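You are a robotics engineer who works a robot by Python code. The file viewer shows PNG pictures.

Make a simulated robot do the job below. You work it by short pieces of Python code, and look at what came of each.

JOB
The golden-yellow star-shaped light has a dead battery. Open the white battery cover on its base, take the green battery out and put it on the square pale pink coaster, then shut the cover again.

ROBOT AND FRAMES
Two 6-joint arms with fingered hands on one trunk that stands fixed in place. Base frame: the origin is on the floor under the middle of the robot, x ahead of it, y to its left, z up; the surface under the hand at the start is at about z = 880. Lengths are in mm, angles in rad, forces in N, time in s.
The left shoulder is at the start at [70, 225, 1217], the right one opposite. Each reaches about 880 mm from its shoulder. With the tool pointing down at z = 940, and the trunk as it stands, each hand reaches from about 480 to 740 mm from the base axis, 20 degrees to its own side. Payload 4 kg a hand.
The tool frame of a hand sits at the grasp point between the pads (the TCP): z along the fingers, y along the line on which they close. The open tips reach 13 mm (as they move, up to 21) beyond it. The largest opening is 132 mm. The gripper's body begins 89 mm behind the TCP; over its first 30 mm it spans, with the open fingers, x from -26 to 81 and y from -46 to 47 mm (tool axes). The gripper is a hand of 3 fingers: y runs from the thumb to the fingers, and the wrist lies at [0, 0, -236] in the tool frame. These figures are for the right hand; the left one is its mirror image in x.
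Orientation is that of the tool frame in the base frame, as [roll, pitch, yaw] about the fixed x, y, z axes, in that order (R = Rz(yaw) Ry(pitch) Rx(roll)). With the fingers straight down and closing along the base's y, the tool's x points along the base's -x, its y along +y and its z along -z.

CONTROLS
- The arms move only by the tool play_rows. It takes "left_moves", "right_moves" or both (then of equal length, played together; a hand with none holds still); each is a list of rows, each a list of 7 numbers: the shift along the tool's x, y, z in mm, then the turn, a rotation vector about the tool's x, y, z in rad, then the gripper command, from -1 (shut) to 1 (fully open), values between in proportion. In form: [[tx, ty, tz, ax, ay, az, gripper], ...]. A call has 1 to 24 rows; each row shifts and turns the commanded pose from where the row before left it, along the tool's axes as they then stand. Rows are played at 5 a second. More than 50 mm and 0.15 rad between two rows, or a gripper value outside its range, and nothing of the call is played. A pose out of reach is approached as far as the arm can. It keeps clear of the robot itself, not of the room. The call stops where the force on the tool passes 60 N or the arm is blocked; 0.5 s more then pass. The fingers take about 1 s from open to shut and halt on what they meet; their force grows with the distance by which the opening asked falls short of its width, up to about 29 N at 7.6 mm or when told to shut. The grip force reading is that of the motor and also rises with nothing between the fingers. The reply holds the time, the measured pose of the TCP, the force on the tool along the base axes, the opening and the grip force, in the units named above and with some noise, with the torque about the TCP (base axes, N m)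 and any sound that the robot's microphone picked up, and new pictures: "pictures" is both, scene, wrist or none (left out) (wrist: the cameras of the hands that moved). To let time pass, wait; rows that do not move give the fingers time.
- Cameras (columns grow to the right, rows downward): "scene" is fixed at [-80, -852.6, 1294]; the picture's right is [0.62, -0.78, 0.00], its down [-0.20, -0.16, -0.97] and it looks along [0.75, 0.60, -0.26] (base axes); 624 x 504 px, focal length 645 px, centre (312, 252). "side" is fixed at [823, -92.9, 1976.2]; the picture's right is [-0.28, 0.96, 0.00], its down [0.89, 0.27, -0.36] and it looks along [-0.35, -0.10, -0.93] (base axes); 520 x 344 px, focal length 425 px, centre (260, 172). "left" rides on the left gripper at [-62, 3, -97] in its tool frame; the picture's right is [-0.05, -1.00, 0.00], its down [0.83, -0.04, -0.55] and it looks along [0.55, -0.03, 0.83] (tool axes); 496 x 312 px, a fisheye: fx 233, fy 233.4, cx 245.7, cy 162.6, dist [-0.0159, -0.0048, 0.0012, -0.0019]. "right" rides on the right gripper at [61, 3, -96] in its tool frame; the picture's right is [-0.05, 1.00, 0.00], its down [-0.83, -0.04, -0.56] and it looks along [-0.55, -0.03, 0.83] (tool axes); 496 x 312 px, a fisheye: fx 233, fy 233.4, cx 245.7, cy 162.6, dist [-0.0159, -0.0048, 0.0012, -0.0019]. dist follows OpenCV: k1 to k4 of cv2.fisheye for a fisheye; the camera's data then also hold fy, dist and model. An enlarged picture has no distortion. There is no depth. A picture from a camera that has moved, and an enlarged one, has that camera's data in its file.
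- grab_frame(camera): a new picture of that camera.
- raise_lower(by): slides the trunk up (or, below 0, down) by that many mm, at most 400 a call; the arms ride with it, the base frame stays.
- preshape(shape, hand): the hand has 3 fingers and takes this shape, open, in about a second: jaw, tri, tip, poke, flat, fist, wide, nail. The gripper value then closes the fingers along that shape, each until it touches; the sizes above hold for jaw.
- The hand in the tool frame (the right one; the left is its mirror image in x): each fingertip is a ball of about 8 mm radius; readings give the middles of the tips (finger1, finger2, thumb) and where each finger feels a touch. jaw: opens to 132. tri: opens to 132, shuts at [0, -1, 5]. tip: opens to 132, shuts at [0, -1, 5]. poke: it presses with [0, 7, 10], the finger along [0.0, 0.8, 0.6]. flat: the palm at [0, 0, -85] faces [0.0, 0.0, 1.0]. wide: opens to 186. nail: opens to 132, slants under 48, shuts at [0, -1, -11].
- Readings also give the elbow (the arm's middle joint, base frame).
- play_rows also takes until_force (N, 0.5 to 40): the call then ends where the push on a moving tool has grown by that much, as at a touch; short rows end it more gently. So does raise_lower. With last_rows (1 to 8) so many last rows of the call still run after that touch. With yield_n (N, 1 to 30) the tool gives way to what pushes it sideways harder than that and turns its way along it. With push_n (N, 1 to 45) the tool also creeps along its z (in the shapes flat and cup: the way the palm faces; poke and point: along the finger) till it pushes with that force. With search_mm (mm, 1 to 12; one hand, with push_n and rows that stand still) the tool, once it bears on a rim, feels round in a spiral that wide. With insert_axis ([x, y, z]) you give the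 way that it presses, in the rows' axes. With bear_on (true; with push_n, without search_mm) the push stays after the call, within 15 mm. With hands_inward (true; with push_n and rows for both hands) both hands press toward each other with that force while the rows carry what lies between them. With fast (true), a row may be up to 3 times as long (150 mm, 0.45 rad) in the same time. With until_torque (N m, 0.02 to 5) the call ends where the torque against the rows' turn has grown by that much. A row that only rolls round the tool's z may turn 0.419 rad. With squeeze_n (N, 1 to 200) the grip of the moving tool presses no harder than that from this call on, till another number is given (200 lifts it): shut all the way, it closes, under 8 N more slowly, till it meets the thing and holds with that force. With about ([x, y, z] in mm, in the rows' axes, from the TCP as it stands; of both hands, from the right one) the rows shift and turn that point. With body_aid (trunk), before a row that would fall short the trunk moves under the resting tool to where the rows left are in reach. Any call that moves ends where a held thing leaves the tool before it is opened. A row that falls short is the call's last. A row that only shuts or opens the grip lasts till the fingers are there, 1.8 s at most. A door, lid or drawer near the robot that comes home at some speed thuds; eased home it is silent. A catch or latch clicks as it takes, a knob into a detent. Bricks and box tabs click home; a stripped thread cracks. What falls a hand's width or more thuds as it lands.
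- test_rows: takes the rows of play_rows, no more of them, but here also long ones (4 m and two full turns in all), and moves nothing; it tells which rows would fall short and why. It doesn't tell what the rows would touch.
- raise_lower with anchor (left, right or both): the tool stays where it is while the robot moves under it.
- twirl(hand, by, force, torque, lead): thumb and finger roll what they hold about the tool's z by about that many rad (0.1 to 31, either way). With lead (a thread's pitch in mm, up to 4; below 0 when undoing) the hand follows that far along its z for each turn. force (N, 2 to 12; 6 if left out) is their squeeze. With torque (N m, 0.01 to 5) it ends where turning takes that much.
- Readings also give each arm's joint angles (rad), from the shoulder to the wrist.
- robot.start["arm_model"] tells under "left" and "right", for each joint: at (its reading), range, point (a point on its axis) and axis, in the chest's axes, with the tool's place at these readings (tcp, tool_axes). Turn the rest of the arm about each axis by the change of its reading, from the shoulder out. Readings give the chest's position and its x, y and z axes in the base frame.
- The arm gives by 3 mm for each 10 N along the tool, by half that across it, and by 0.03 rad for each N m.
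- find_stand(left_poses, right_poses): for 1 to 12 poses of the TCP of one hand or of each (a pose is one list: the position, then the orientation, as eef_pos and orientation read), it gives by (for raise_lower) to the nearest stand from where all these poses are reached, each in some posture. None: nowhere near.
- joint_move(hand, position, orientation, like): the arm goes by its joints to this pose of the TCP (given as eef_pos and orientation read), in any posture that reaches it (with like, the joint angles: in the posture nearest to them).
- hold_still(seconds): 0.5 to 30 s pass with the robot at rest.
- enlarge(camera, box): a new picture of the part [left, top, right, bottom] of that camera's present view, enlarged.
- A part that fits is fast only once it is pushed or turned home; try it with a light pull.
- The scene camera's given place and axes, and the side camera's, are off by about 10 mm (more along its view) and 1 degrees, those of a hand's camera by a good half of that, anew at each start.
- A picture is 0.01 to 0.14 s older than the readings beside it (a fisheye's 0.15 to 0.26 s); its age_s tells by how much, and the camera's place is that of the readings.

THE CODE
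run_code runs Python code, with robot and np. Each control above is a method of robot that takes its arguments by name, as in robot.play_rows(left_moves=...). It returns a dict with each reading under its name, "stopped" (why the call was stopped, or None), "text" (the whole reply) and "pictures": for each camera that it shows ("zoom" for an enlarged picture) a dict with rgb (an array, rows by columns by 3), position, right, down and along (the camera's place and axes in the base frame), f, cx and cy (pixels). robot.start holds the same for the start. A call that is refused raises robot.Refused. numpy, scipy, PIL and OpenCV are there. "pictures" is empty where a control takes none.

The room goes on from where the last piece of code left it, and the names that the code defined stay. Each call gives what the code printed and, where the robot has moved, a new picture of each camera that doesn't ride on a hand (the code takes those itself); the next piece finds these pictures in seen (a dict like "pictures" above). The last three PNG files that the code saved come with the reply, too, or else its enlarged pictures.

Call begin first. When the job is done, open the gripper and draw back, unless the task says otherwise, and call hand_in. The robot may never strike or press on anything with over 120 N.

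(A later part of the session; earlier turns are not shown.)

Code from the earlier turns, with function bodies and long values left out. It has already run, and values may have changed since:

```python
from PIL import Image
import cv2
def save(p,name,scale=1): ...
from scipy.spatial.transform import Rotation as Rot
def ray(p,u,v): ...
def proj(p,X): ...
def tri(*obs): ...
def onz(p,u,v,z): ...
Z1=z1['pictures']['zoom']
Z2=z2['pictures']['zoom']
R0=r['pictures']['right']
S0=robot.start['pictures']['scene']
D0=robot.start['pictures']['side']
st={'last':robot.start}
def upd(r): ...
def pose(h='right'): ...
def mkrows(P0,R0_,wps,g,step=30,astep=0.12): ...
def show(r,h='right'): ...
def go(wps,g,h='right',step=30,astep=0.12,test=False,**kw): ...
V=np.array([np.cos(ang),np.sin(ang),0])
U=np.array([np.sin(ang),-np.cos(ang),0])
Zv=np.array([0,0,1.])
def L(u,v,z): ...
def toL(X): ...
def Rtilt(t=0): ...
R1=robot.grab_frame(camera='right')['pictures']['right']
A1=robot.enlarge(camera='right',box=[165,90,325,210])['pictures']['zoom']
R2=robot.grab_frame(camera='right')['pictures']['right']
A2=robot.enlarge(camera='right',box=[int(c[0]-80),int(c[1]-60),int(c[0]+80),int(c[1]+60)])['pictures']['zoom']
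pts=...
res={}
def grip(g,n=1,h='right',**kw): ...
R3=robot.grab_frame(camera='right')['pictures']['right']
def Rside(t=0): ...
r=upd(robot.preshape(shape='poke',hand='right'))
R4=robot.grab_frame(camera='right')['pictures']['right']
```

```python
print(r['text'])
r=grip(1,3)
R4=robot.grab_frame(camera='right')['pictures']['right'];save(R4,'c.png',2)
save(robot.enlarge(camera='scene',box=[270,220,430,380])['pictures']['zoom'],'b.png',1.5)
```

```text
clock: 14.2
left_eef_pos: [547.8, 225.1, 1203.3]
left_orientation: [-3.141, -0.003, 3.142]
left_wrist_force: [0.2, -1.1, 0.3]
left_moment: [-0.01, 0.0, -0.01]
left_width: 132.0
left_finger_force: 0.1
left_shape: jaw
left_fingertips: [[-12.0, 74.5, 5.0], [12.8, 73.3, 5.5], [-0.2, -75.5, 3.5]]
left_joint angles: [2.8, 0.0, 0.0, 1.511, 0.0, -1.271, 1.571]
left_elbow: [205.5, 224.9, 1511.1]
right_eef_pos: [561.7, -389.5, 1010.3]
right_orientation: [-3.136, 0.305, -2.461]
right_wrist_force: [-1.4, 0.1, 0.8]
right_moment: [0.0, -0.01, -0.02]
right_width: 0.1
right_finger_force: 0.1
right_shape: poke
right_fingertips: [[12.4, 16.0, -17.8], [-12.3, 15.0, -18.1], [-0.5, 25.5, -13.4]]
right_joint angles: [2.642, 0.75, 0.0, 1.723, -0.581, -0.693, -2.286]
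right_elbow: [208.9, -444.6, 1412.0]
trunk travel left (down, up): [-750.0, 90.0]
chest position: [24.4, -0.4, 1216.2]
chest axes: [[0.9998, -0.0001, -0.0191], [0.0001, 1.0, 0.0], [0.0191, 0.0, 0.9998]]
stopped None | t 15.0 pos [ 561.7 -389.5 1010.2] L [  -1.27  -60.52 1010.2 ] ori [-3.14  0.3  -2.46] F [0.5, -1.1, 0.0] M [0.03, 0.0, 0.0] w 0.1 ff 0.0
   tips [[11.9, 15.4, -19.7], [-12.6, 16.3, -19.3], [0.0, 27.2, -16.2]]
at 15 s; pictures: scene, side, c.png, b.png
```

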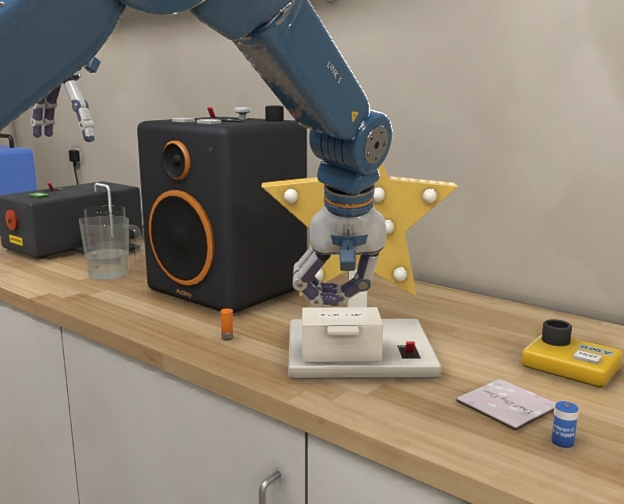

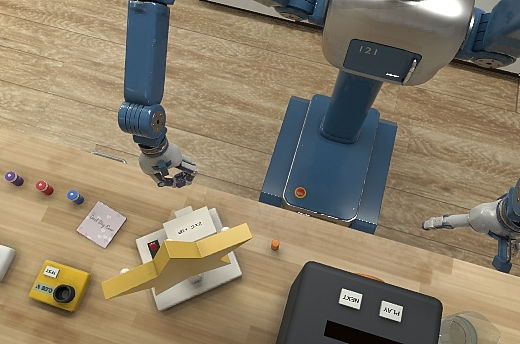

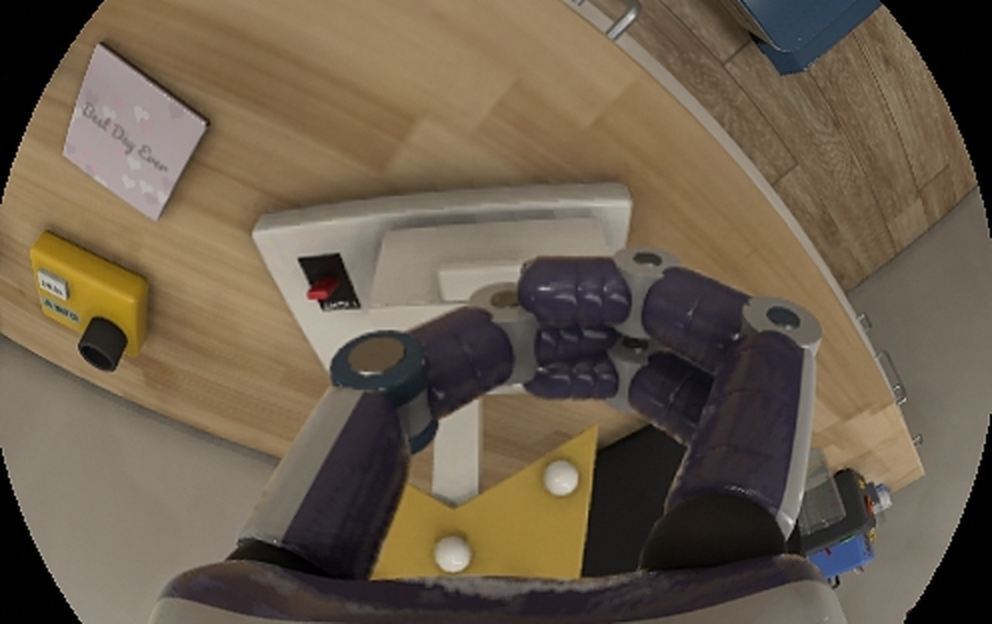

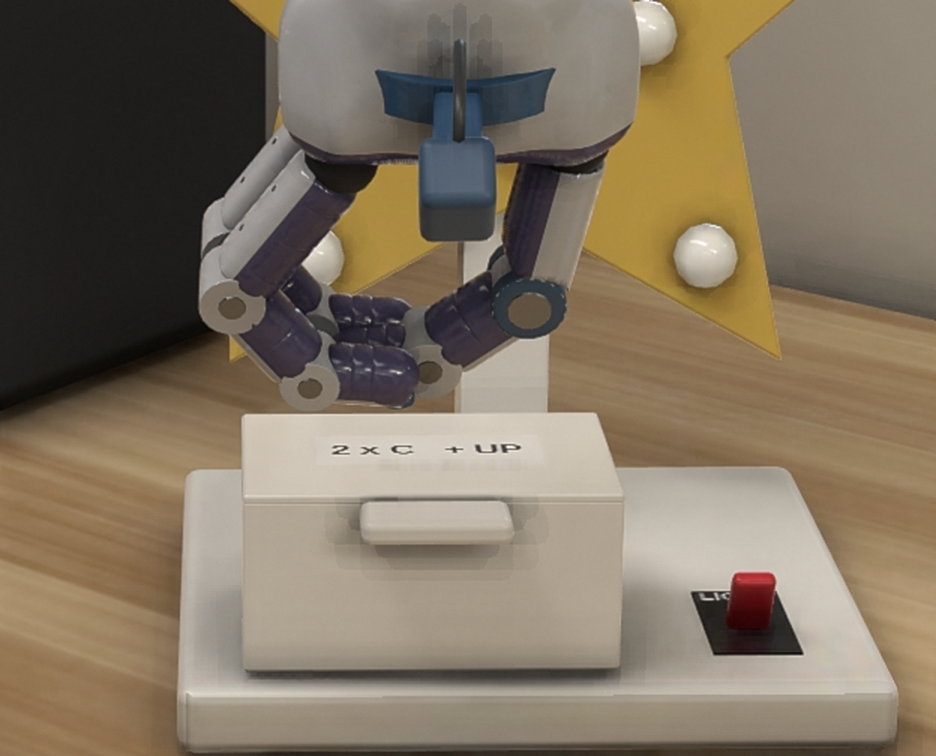

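```python
r=grip(-1,3)
R4=robot.grab_frame(camera='right')['pictures']['right'];save(R4,'c.png',2)
save(robot.enlarge(camera='scene',box=[270,220,430,380])['pictures']['zoom'],'b.png',1.5)
```

```text
stopped None | t 15.8 pos [ 561.7 -389.4 1010.2] L [  -1.35  -60.46 1010.2 ] ori [-3.14  0.3  -2.46] F [-0.1, -0.4, 0.2] M [0.01, 0.01, 0.01] w 0.1 ff 0.2
   tips [[11.9, 15.4, -19.7], [-12.6, 16.3, -19.3], [0.0, 27.2, -16.2]]
at 16 s; pictures: scene, side, c.png, b.png
```

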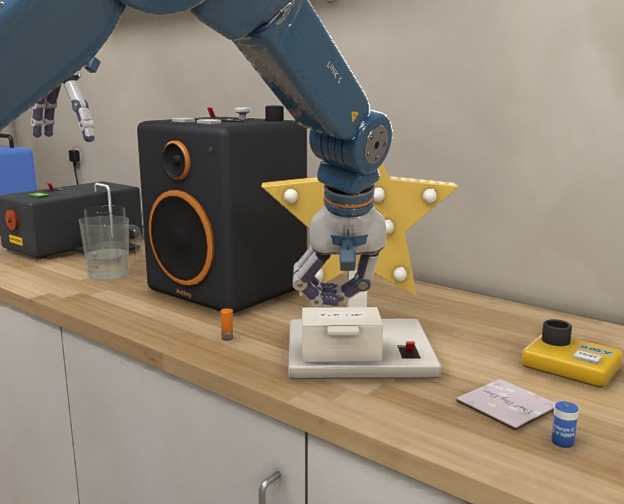

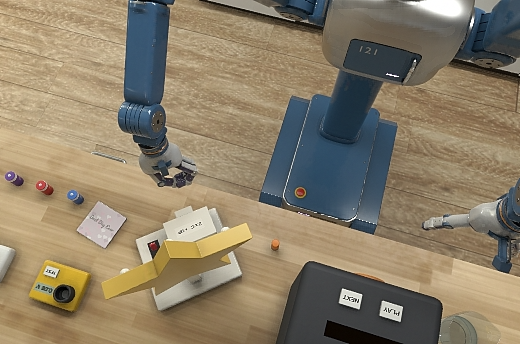

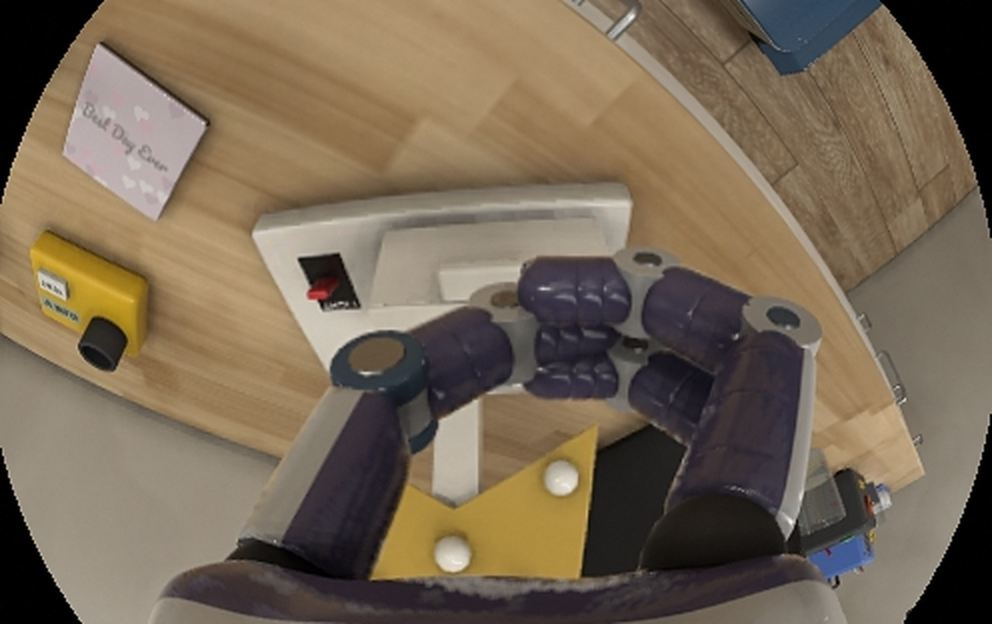

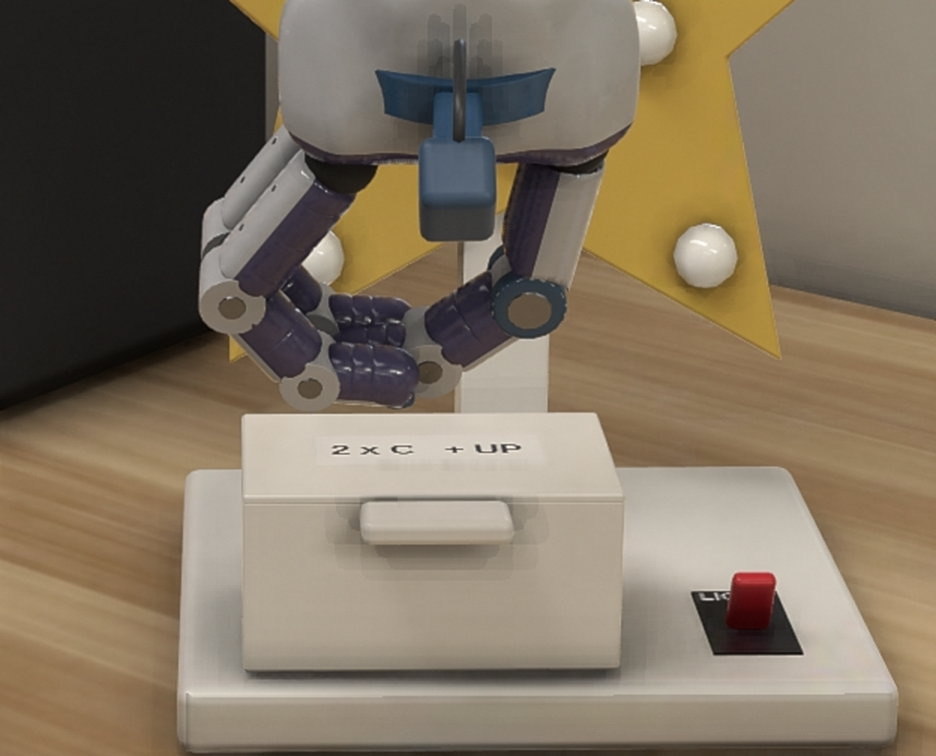

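```python
r=upd(robot.preshape(shape='jaw',hand='right'));print(r['right_fingertips'],r['right_width'])
r=grip(1,3)
r=upd(robot.preshape(shape='poke',hand='right'));print(r['right_fingertips'],r['right_width'])
r=upd(robot.hold_still(seconds=1));print(r['right_fingertips'],r['right_width'])
R4=robot.grab_frame(camera='right')['pictures']['right'];save(R4,'c.png',2)
save(robot.enlarge(camera='scene',box=[270,220,430,380])['pictures']['zoom'],'b.png',1.5)
```

```text
[[11.6, 68.1, 5.8], [-12.5, 71.5, 5.6], [-0.5, -66.6, 7.0]] 129.5
stopped None | t 17.5 pos [ 561.7 -389.4 1010.2] L [  -1.35  -60.46 1010.2 ] ori [-3.14  0.3  -2.46] F [0.7, 1.1, -0.1] M [0.0, 0.03, 0.02] w 131.7 ff 0.0
   tips [[12.1, 74.5, 5.8], [-11.8, 74.9, 4.2], [0.5, -75.7, 4.4]]
[[11.8, 15.6, -18.6], [-11.6, 16.2, -18.4], [0.2, 27.1, -13.5]] 0.2
[[12.4, 17.1, -20.2], [-12.4, 15.3, -20.0], [0.5, 27.7, -15.9]] 0.2
at 20 s; pictures: scene, side, c.png, b.png
```

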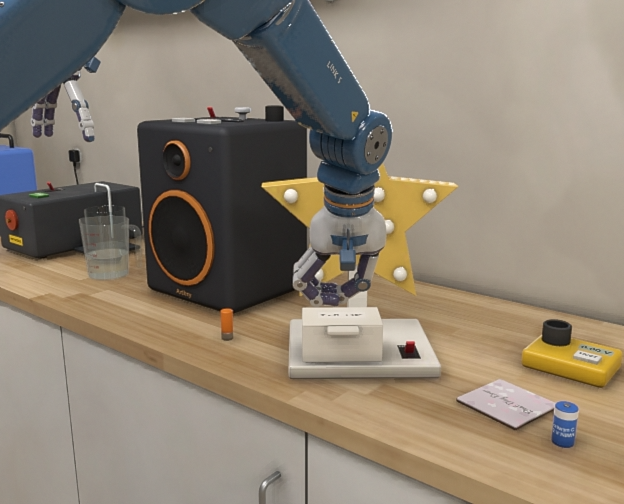

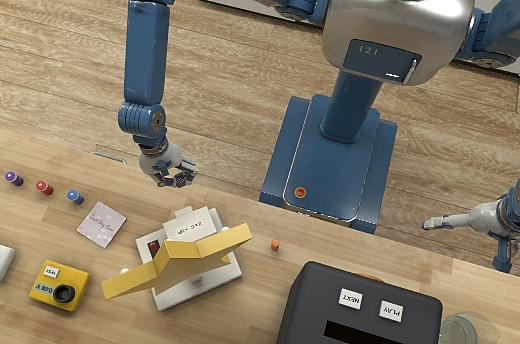

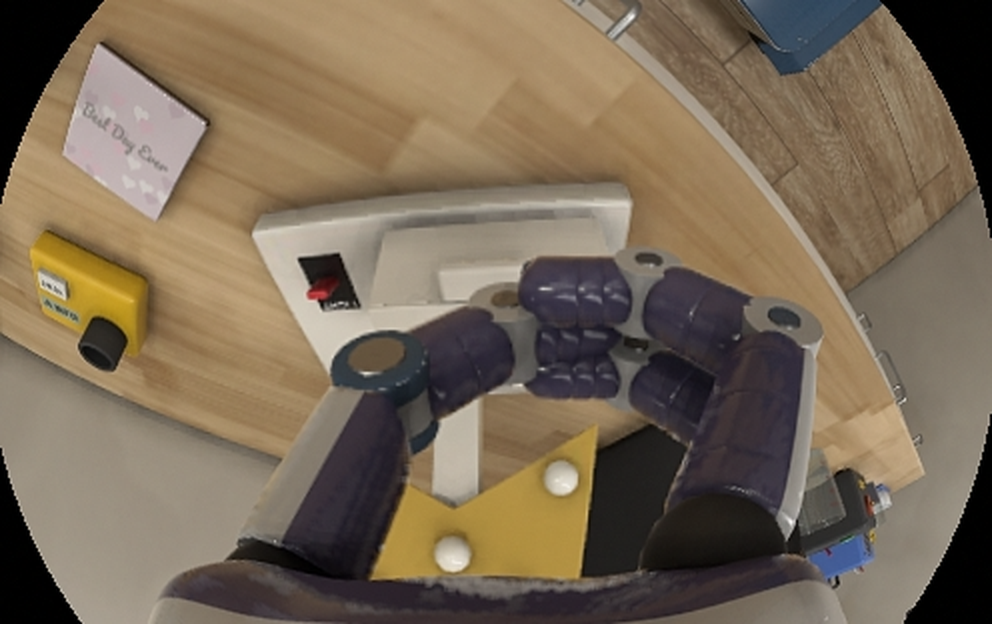

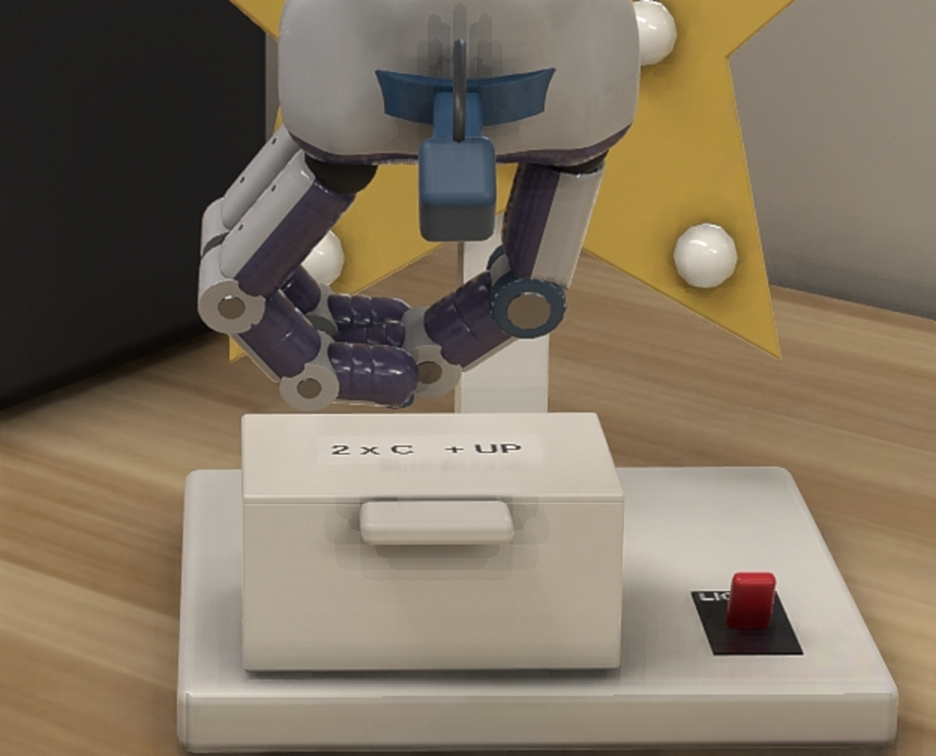

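```python
r=upd(robot.preshape(shape='jaw',hand='right'))
G=-0.53
r=grip(G,3)
TH=np.array([0,-24.5,3.7])
def tcp_for(X,Rm,tip=None): return np.array(X)-Rm@(TH if tip is None else tip)
def tipsL(h='right'):
    P,Rm=pose(h);return np.array([toL(P+Rm@np.array(t)) for t in st['last'][h+'_fingertips']])
Rk=Rside(1.0)
HV,HZ=60.,956.
def arc(th,rad=76,off=-12):
    a=np.radians(th+off);return L(1,HV-rad*np.cos(a),HZ+rad*np.sin(a))
go([(L(0,-80,1010),Rside(0.5)),(tcp_for(L(1,-60,938),Rk),Rk),(tcp_for(arc(0),Rk),Rk)]+[(tcp_for(arc(t),Rk),Rk) for t in (30,60,90,110)],G,test=True,step=200,astep=0.3)
```

```text
stopped None | t 23.5 pos [ 561.7 -389.4 1010.2] L [  -1.35  -60.46 1010.2 ] ori [-3.14  0.3  -2.46] F [0.0, 0.3, 0.2] M [0.0, 0.03, 0.01] w 30.5 ff 0.2
   tips [[12.1, 22.8, 5.1], [-11.6, 22.8, 6.5], [-0.4, -23.8, 2.9]]
every row is in reach
right fingertips at the last pose, as now bent (base frame): [[679.0, -282.0, 1071.0], [695.0, -300.0, 1070.0], [666.0, -308.0, 1032.0]]
at 24 s; pictures: scene, side
```

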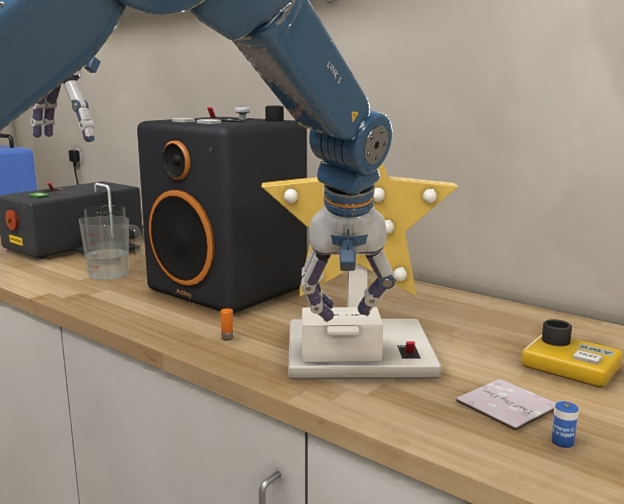

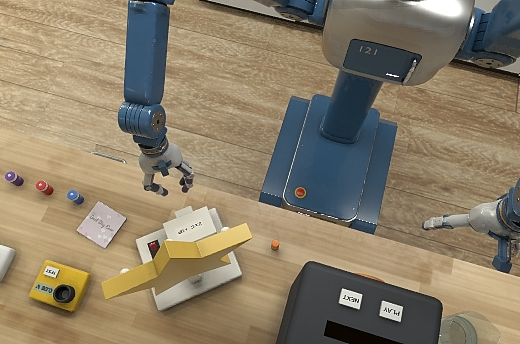

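```python
r=go([(L(0,-80,1010),Rside(0.5))],G)
r=go([(tcp_for(L(1,-65,975),Rk),Rk)],G,astep=0.07)
print(r['right_elbow'],r['right_joint angles'])
r=go([(tcp_for(L(1,-50,936),Rk),Rk)],G,step=10)
r=upd(robot.hold_still(seconds=0.5))
print(r['right_elbow'],r['right_joint angles']);print(tipsL())
R5=robot.grab_frame(camera='right')['pictures']['right'];save(R5,'a.png',2)
c=proj(R5,L(0,-10,950));print(c)
A5=robot.enlarge(camera='right',box=[int(c[0]-80),int(c[1]-80),int(c[0]+80),int(c[1]+80)])['pictures']['zoom'];save(A5,'b.png',2)
```

```text
stopped None | t 26.7 pos [ 548.9 -403.1 1010.5] L [   1.13  -79.04 1010.5 ] ori [ 2.64 -0.    2.26] F [-0.3, 0.0, 0.1] M [0.01, -0.01, 0.03] w 30.9 ff 0.1
stopped None | t 30.1 pos [ 575.5 -386.   992.8] L [  4.78 -47.63 992.8 ] ori [ 2.15 -0.02  2.3 ] F [-0.3, 0.6, 0.4] M [0.01, -0.06, -0.03] w 30.9 ff 0.0
[110.5, -543.9, 1239.0] [2.794, 1.457, 0.0, 1.744, -0.452, -0.532, -1.309]
stopped None | t 31.3 pos [ 578.7 -379.   959.3] L [  1.39 -40.72 959.3 ] ori [2.11 0.01 2.24] F [-0.6, -0.7, -0.6] M [0.03, -0.01, 0.01] w 30.9 ff 0.1
[132.5, -538.8, 1260.1] [2.59, 1.349, 0.0, 1.782, 0.145, -0.346, -1.873]
[[-10.15 -23.74 977.15]
 [ 13.45 -24.39 977.22]
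 [  2.05 -50.7  937.84]]
[261.26 124.66]
at 32 s; pictures: scene, side, a.png, b.png
```

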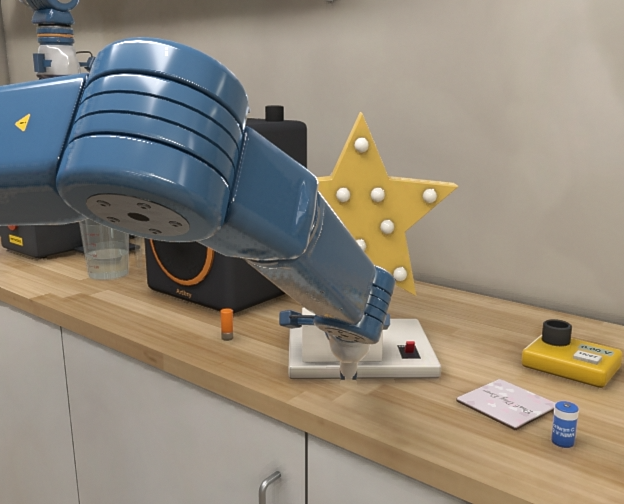

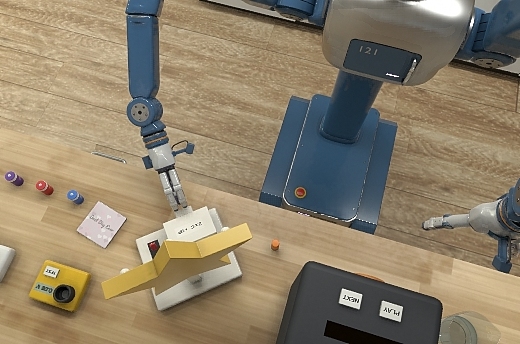

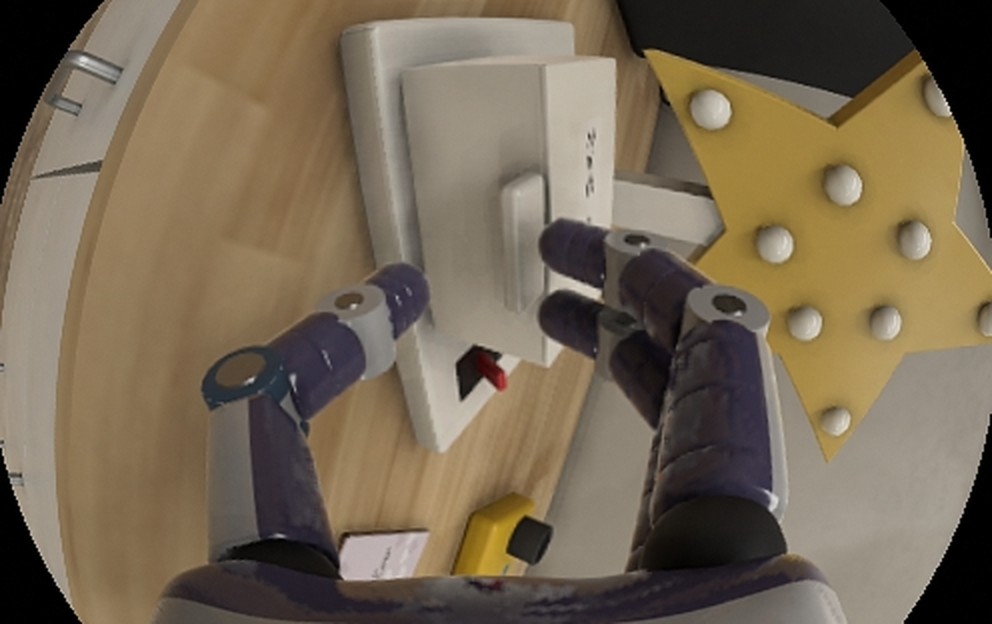

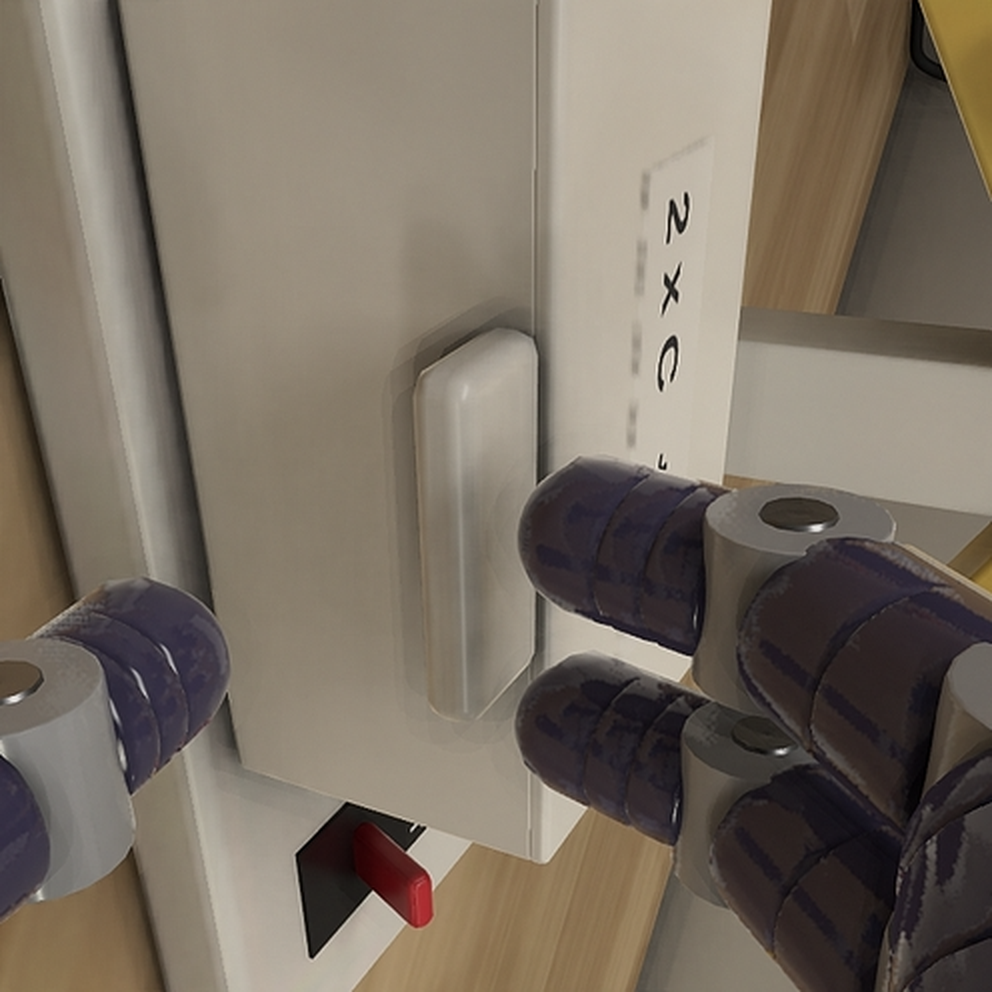

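```python
for k,uv in {'lidFR':(543,863),'boxFRbot':(242,766),'LIGHTcorner':None}.items():
    if uv is None: continue
    a,b=pts[k]
    X,e=tri((A1,a[0]/2,a[1]/2),(A2,b[0]/2,b[1]/2),(A5,uv[0]/2,uv[1]/2));print(k,toL(X),e, proj(A5,res[k])*2)
for k,uv in {'lidFL':(547,63),'lidBL':(615,58),'boxFLbot':(402,71),'starlowL':(645,49)}.items():
    a,b=pts[k]
    X,e=tri((A1,a[0]/2,a[1]/2),(A2,b[0]/2,b[1]/2),(R5,uv[0]/2,uv[1]/2));print(k,toL(X),e, proj(R5,res[k])*2)
for uv in [(417,378),(430,705),(465,395)]:
    o,d=ray(A5,uv[0]/2,uv[1]/2);ol=toL(o);dl=np.array([d@U,d@V,d[2]])
    print([ol+dl*(vv-ol[1])/dl[1] for vv in (-20,)])
P,Rm=pose()
for t in st['last']['right_fingertips']: print(proj(A5,P+Rm@np.array(t))*2)
def go(wps,g,h='right',step=30,astep=0.12,test=False,settle=True,**kw):
    P,Rm=pose(h);rows=mkrows(P,Rm,wps,g,step,astep)
    if test:
        print(robot.test_rows(**{h+'_moves':rows[:24]})['text']);return
    for i in range(0,len(rows),24):
        r=upd(robot.play_rows(**{h+'_moves':rows[i:i+24]},**kw));show(r,h)
        ex=[l for l in r['text'].split('\n') if not l.startswith(('left_','right_','clock','trunk','chest','right joints'))]
        if ex: print('   >>',ex)
        if r['stopped']: break
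    if settle:
        r2=upd(robot.hold_still(seconds=0.5));show(r2,h)
        ex=[l for l in r2['text'].split('\n') if not l.startswith(('left_','right_','clock','trunk','chest','right joints'))]
        if ex: print('   >>',ex)
    return r
```

```text
lidFR [ 54.27  -0.51 954.75] [2.16 1.68 2.56] [553.07 904.23]
boxFRbot [ 54.42  -0.84 902.42] [1.94 1.57 2.47] [244.8  798.88]
lidFL [-53.12  -3.98 955.84] [0.67 0.7  1.  ] [549.31  70.  ]
lidBL [-53.63  61.85 955.97] [0.37 1.59 1.28] [623.04  61.93]
boxFLbot [-52.16  -5.02 905.21] [0.74 0.75 1.46] [397.56  76.27]
starlowL [-57.96 111.77 956.19] [0.49 1.49 1.18] [651.17  51.47]
[array([-21.78, -20.  , 949.42])]
[array([ 15.2, -20. , 949.4])]
[array([-20.83, -20.  , 954.55])]
[673.49 561.41]
[652.96 780.59]
[154.48 717.82]
at 32 s; pictures: none, as the robot has not moved
```

```python
P_=np.array([586.6,-370.1,1041.2]);R_=Rot.from_euler('xyz',[3.139,0.002,-2.452]).as_matrix()
for t in [[12.0, 74.5, 4.8], [-12.3, 72.9, 4.7], [0.3, -75.4, 3.7]]:
    X=P_+R_@np.array(t);print(proj(S0,X),proj(D0,X),proj(R1,X)*2)
def overlay(p,name,scale=2,extra=[],h='right'):
    im=cv2.resize(np.asarray(p['rgb']).astype('uint8'),None,fx=scale,fy=scale,interpolation=cv2.INTER_CUBIC).copy()
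    P,Rm=pose(h)
    for t in st['last'][h+'_fingertips']:
        X=P+Rm@np.array(t);c=proj(p,X)*scale
        d=X-p['position'];n=np.cross(d,p['down']);n/=np.linalg.norm(n)
        rad=np.linalg.norm(proj(p,X+8*n)*scale-c)
        cv2.circle(im,(int(c[0]),int(c[1])),int(rad),(0,255,0),1)
    for X in extra:
        c=proj(p,X)*scale;cv2.drawMarker(im,(int(c[0]),int(c[1])),(255,0,0),cv2.MARKER_CROSS,10,1)
    Image.fromarray(im).save(name)
ex=[res[k] for k in res]
overlay(R5,'a.png',2,ex)
Zs=robot.enlarge(camera='side',box=[140,160,230,250])['pictures']['zoom'];overlay(Zs,'b.png',2,ex)
print(A5['f'],A5['cx'],A5['cy'],Rm.T@(A5['position']-P))
```

```text
[285.88 283.46] [202.9  179.19] [763.99 264.31]
[287.5  277.89] [205.85 188.42] [740.19 339.19]
[398.41 279.78] [143.2  207.42] [225.33 326.72]
619.9 195.6 375.0 [ 59.75   1.25 -94.79]
at 32 s; pictures: a.png, b.png
```

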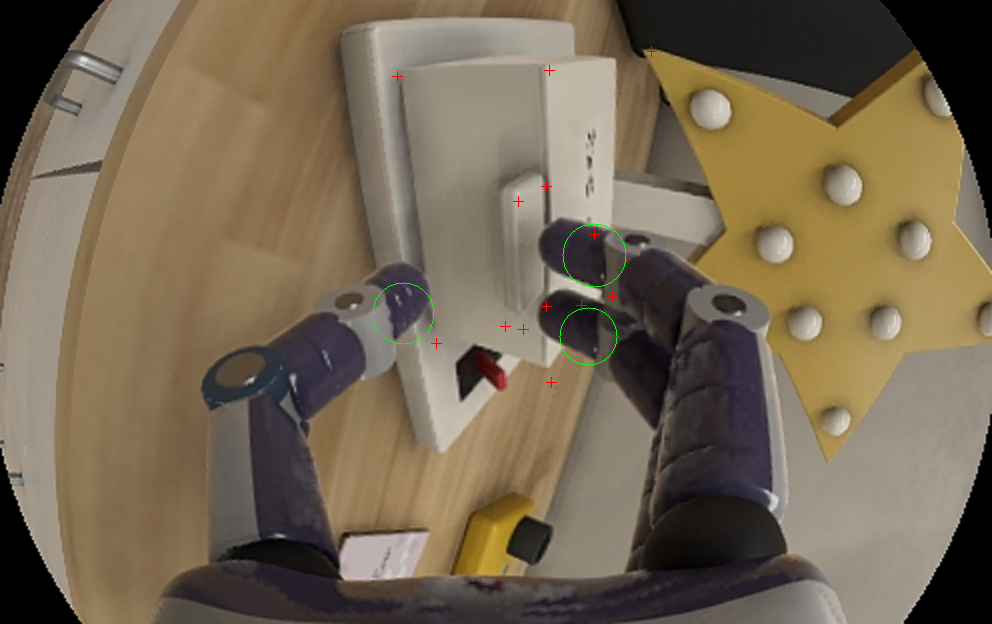

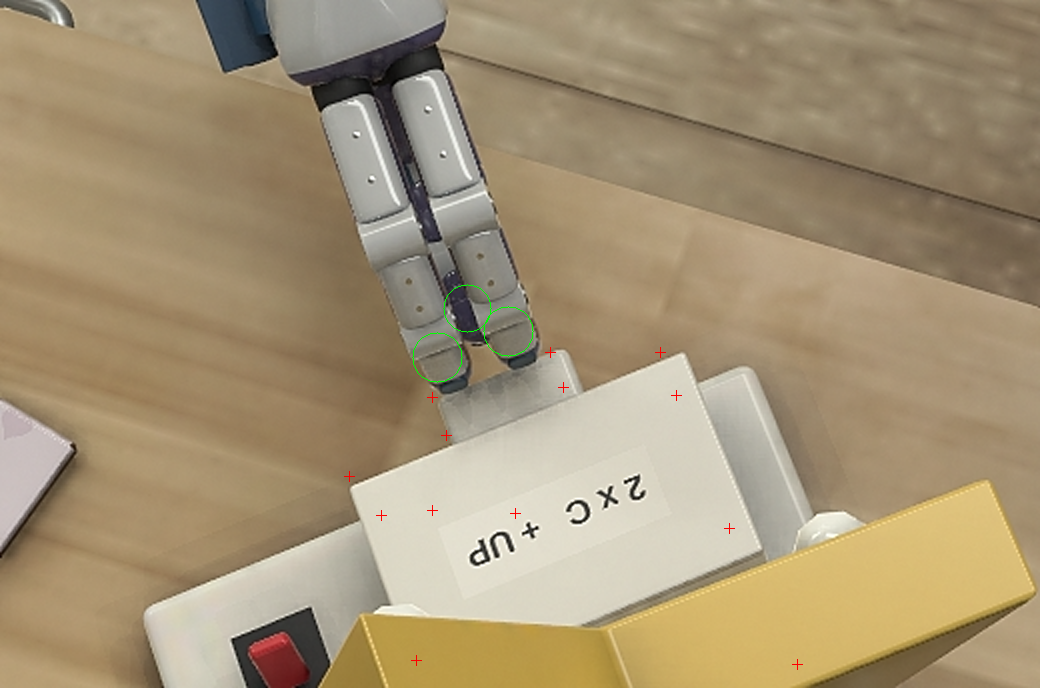

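```python
from scipy.optimize import least_squares
def tp(pos,ori): return np.array(pos,float),Rot.from_euler('xyz',ori).as_matrix()
T0=tp([547.2,-225.1,1241.4],[-3.14,-0.004,3.141]);T1=tp([586.6,-370.1,1041.2],[3.139,0.002,-2.452]);T2=tp([537.7,-410.8,998.0],[3.134,0.494,-2.451]);T5=pose()
views={'R0':(R0,'w',T0,2),'R1':(R1,'w',T1,2),'A1':(A1,'w',T1,2),'R2':(R2,'w',T2,2),'A2':(A2,'w',T2,2),'R5':(R5,'w',T5,2),'A5':(A5,'w',T5,2),
'Z1':(Z1,'s',None,1),'S0':(S0,'s',None,1),'Z2':(Z2,'d',None,1),'D0':(D0,'d',None,1),'Zs':(Zs,'d',None,2)}
obs={
'lidFR':dict(A1=(132,414),A2=(150,520),A5=(543,863),Z1=(371,203),Z2=(189,89),Zs=(351,487)),
'lidFL':dict(A1=(853,374),A2=(830,480),R5=(547,63),Z1=(107,205),Z2=(304,43),Zs=(683,353)),
'lidBR':dict(A1=(214,752),A2=(238,672),Z1=(353,145),R0=(362,291)),
'lidBL':dict(A1=(822,719),A2=(771,643),R5=(615,58),Z1=(106,146),Z2=(331,112),R0=(449,218),Zs=(762,550)),
'boxFRbot':dict(A1=(197,283),A2=(172,255),A5=(242,766),Z1=(369,321)),
'boxFLbot':dict(A1=(785,246),A2=(781,215),R5=(402,71),Z1=(107,323)),
'starlowL':dict(A1=(824,916),A2=(757,722),R5=(645,49),Z1=(98,108),R0=(492,256)),
'starlowR':dict(R1=(308,451),R2=(337,414),Z1=(481,106)),
'bulbR':dict(R1=(331,492),R2=(365,460),A2=(95,908),Z1=(428,35),R0=(371,368)),
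'bulbL':dict(R1=(562,488),R2=(551,454),A2=(661,881),R5=(710,109),Z1=(154,36),R0=(464,287)),
'bulbM':dict(R1=(437,566),R2=(458,523),R5=(774,244),S0=(360,246),R0=(406,361)),
'c1':dict(R1=(160,36),R2=(75,75),S0=(516,427),D0=(92,201),R0=(186,225)),
'c2':dict(R1=(241,116),R2=(203,147),S0=(457,401),D0=(127,217),R0=(247,231),Z2=(92,73)),
'c3':dict(R1=(174,216),R2=(158,230),S0=(501,379),D0=(107,248),Z2=(34,155)),
'c4':dict(R1=(100,138),R2=(52,184),D0=(77,230)),
'LIGHT':dict(A1=(109,556),A2=(105,426),Z1=(418,269)),
'plus':dict(A1=(454,588),A2=(451,597),Z1=(252,170),Zs=(530,530)),
}
def corr(p,kind,T,x):
    q=dict(p)
    i={'w':0,'s':6,'d':12}[kind];dt=x[i:i+3];dr=x[i+3:i+6]
    if kind=='w': dt=T[1]@dt;dr=T[1]@dr
    Q=Rot.from_rotvec(dr).as_matrix()
    q['position']=np.array(p['position'])+dt
    for k in('right','down','along'): q[k]=Q@np.array(p[k])
    return q
def bundle():
    names=list(obs)
    X0=[tri(*[(views[v][0],uv[0]/views[v][3],uv[1]/views[v][3]) for v,uv in obs[n].items()])[0] for n in names]
    def f(x):
        cv={v:corr(p,k,T,x) for v,(p,k,T,s) in views.items()};out=[]
        for j,n in enumerate(names):
            X=x[18+3*j:21+3*j]
            for v,uv in obs[n].items():
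                p=cv[v];e=proj(p,X)-np.array(uv)/views[v][3]
                dist=np.linalg.norm(X-p['position']);sig=np.hypot(0.8,0.6*p['f']/dist)
                out+=list(e/sig)
        out+=list(x[0:3]/5)+list(x[3:6]/0.01)+list(x[6:9]/10)+list(x[9:12]/0.017)+list(x[12:15]/10)+list(x[15:18]/0.017)
        return np.array(out)
    s=least_squares(f,np.r_[np.zeros(18),np.ravel(X0)],loss='soft_l1',x_scale='jac')
    print('rms',np.sqrt(np.mean(s.fun**2)));print(np.round(s.x[:18].reshape(3,6)*[1,1,1,57.3,57.3,57.3],2))
    W={n:s.x[18+3*j:21+3*j] for j,n in enumerate(names)}
    for n in W: print(n,toL(W[n]),W[n])
    return s.x[:18],W
XC,W=bundle()
def cw(p): return corr(p,'w',pose(),XC)
def cs(p): return corr(p,'s',None,XC)
def cd(p): return corr(p,'d',None,XC)
overlay(cw(R5),'a.png',2,list(W.values()));overlay(cd(Zs),'b.png',2,list(W.values()))
```

```text
rms 0.8760247812075351
[[  3.47   3.45 -19.06  -0.14   0.71  -0.  ]
 [ -3.63   2.32   4.22  -0.34   0.08   0.2 ]
 [ -2.65  -6.    -1.43   0.15   0.12   0.09]]
lidFR [ 53.93  -4.17 963.12] [ 640.28 -396.45  963.12]
lidFL [-59.34  -5.14 962.63] [ 567.69 -309.48  962.63]
lidBR [ 52.87  64.17 964.52] [ 692.44 -352.29  964.52]
lidBL [-60.15  65.43 962.76] [ 621.75 -264.09  962.76]
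boxFRbot [ 54.47  -4.32 907.53] [ 640.5  -396.95  907.53]
boxFLbot [-58.84  -6.45 907.76] [ 566.99 -310.7   907.76]
starlowL [-64.69 117.   963.28] [ 658.74 -227.89  963.28]
starlowR [121.78 121.25 963.53] [ 780.28 -369.37  963.53]
bulbR [  93.78  113.81 1001.71] [ 756.77 -352.44 1001.71]
bulbL [ -37.19  113.31 1000.84] [ 673.32 -251.49 1000.84]
bulbM [  28.8   115.2  1045.75] [ 716.63 -301.31 1045.75]
c1 [ 201.   -153.1   888.69] [ 618.39 -604.61  888.69]
c2 [145.42 -81.21 887.26] [ 638.73 -516.04  887.26]
c3 [219.65 -24.04 888.18] [ 730.01 -537.18  888.18]
c4 [270.39 -97.32 895.61] [ 705.52 -622.88  895.61]
LIGHT [ 84.79  57.27 905.78] [ 707.35 -381.34  905.78]
plus [  5.46  31.14 964.28] [ 636.84 -336.57  964.28]
at 32 s; pictures: a.png, b.png
```

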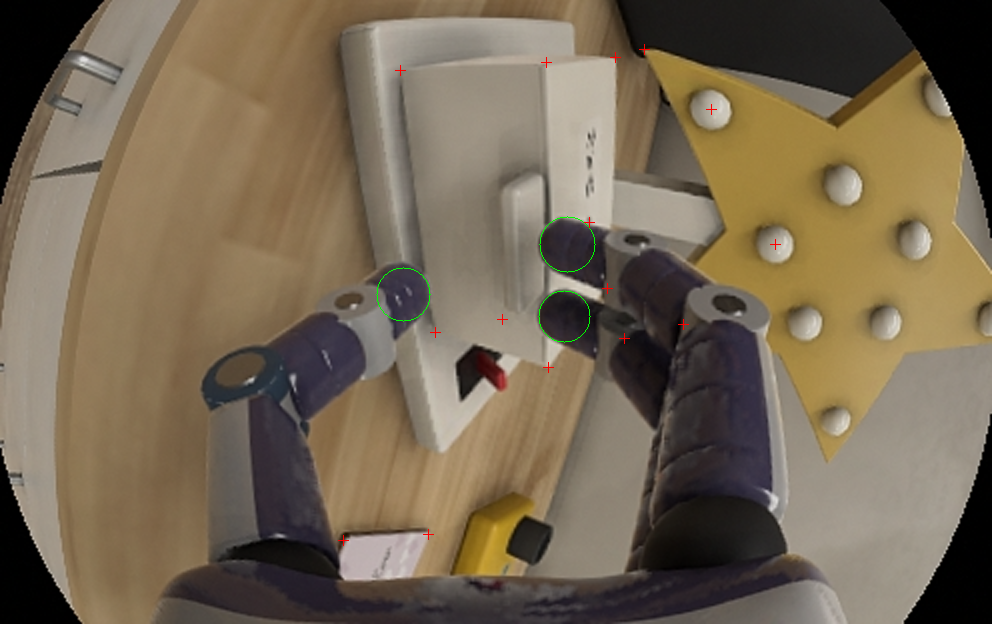

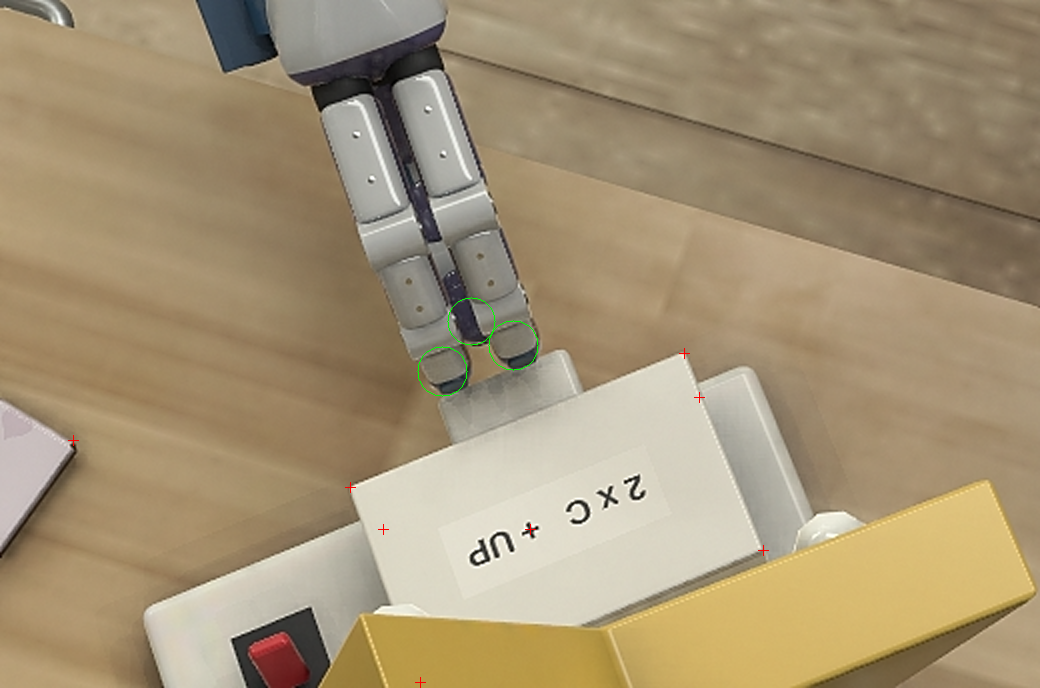

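```python
cA1=corr(A1,'w',T1,XC);cA2=corr(A2,'w',T2,XC);cA5=corr(A5,'w',T5,XC)
for k in('tabFR','tabFL','tabBR','tabBL'):
    a,b=pts[k];X,e=tri((cA1,a[0]/2,a[1]/2),(cA2,b[0]/2,b[1]/2));print(k,toL(X),e)
def onv(p,u,v,vv):
    o,d=ray(p,u,v);ol=toL(o);dl=np.array([d@U,d@V,d[2]]);return ol+dl*(vv-ol[1])/dl[1]
for uv in [(417,378),(430,705),(465,395)]: print(onv(cA5,uv[0]/2,uv[1]/2,-21))
TH=np.array([0,-23.8,3.5])
r=go([(tcp_for(L(-2.5,-32,941),Rk),Rk)],G,step=8)
print(tipsL())
r=go([(tcp_for(L(-2.5,-16.5,941),Rk),Rk)],G,step=3,until_force=2.5)
print(tipsL())
R6=cw(robot.grab_frame(camera='right')['pictures']['right']);save(R6,'a.png',2)
```

```text
tabFR [ 19.11 -20.93 960.84] [0.61 0.61]
tabFL [-24.11 -20.71 960.03] [0.06 0.06]
tabBR [ 18.82  -5.9  961.5 ] [0.46 0.46]
tabBL [-24.44  -6.36 961.62] [0.27 0.27]
[-22.4  -21.   954.56]
[ 19.   -21.   954.54]
[-21.29 -21.   960.35]
stopped None | t 33.0 pos [ 588.1 -364.9  964.6] L [ -3.55 -24.51 964.6 ] ori [2.14 0.01 2.24] F [0.9, 0.1, -0.3] M [0.0, 0.01, 0.0] w 30.9 ff 0.2
   >> ['right hand out of reach, approached as far as the arm can: row 3 (row 3: the arm is stretched; short by 4.0 mm and 0.0 rad)']
stopped None | t 33.5 pos [ 588.2 -365.   964.5] L [ -3.41 -24.5  964.5 ] ori [2.14 0.01 2.24] F [-0.3, 0.7, 0.4] M [0.01, -0.01, -0.02] w 30.9 ff 0.2
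[[-15.    -6.9  981.52]
 [  8.59  -7.57 981.5 ]
 [ -3.02 -34.96 942.93]]
stopped None | t 35.5 pos [ 600.3 -355.   964. ] L [ -3.47  -8.8  964.  ] ori [2.15 0.   2.25] F [-0.7, -1.2, -0.4] M [0.01, -0.01, 0.03] w 30.9 ff 0.0
stopped None | t 36.0 pos [ 600.5 -354.9  963.8] L [ -3.42  -8.58 963.8 ] ori [2.15 0.   2.25] F [0.2, 0.0, 1.1] M [-0.04, -0.03, -0.02] w 30.9 ff 0.1
[[-15.15   8.97 980.77]
 [  8.45   8.63 980.61]
 [ -3.01 -19.18 942.3 ]]
at 36 s; pictures: scene, side, a.png
```

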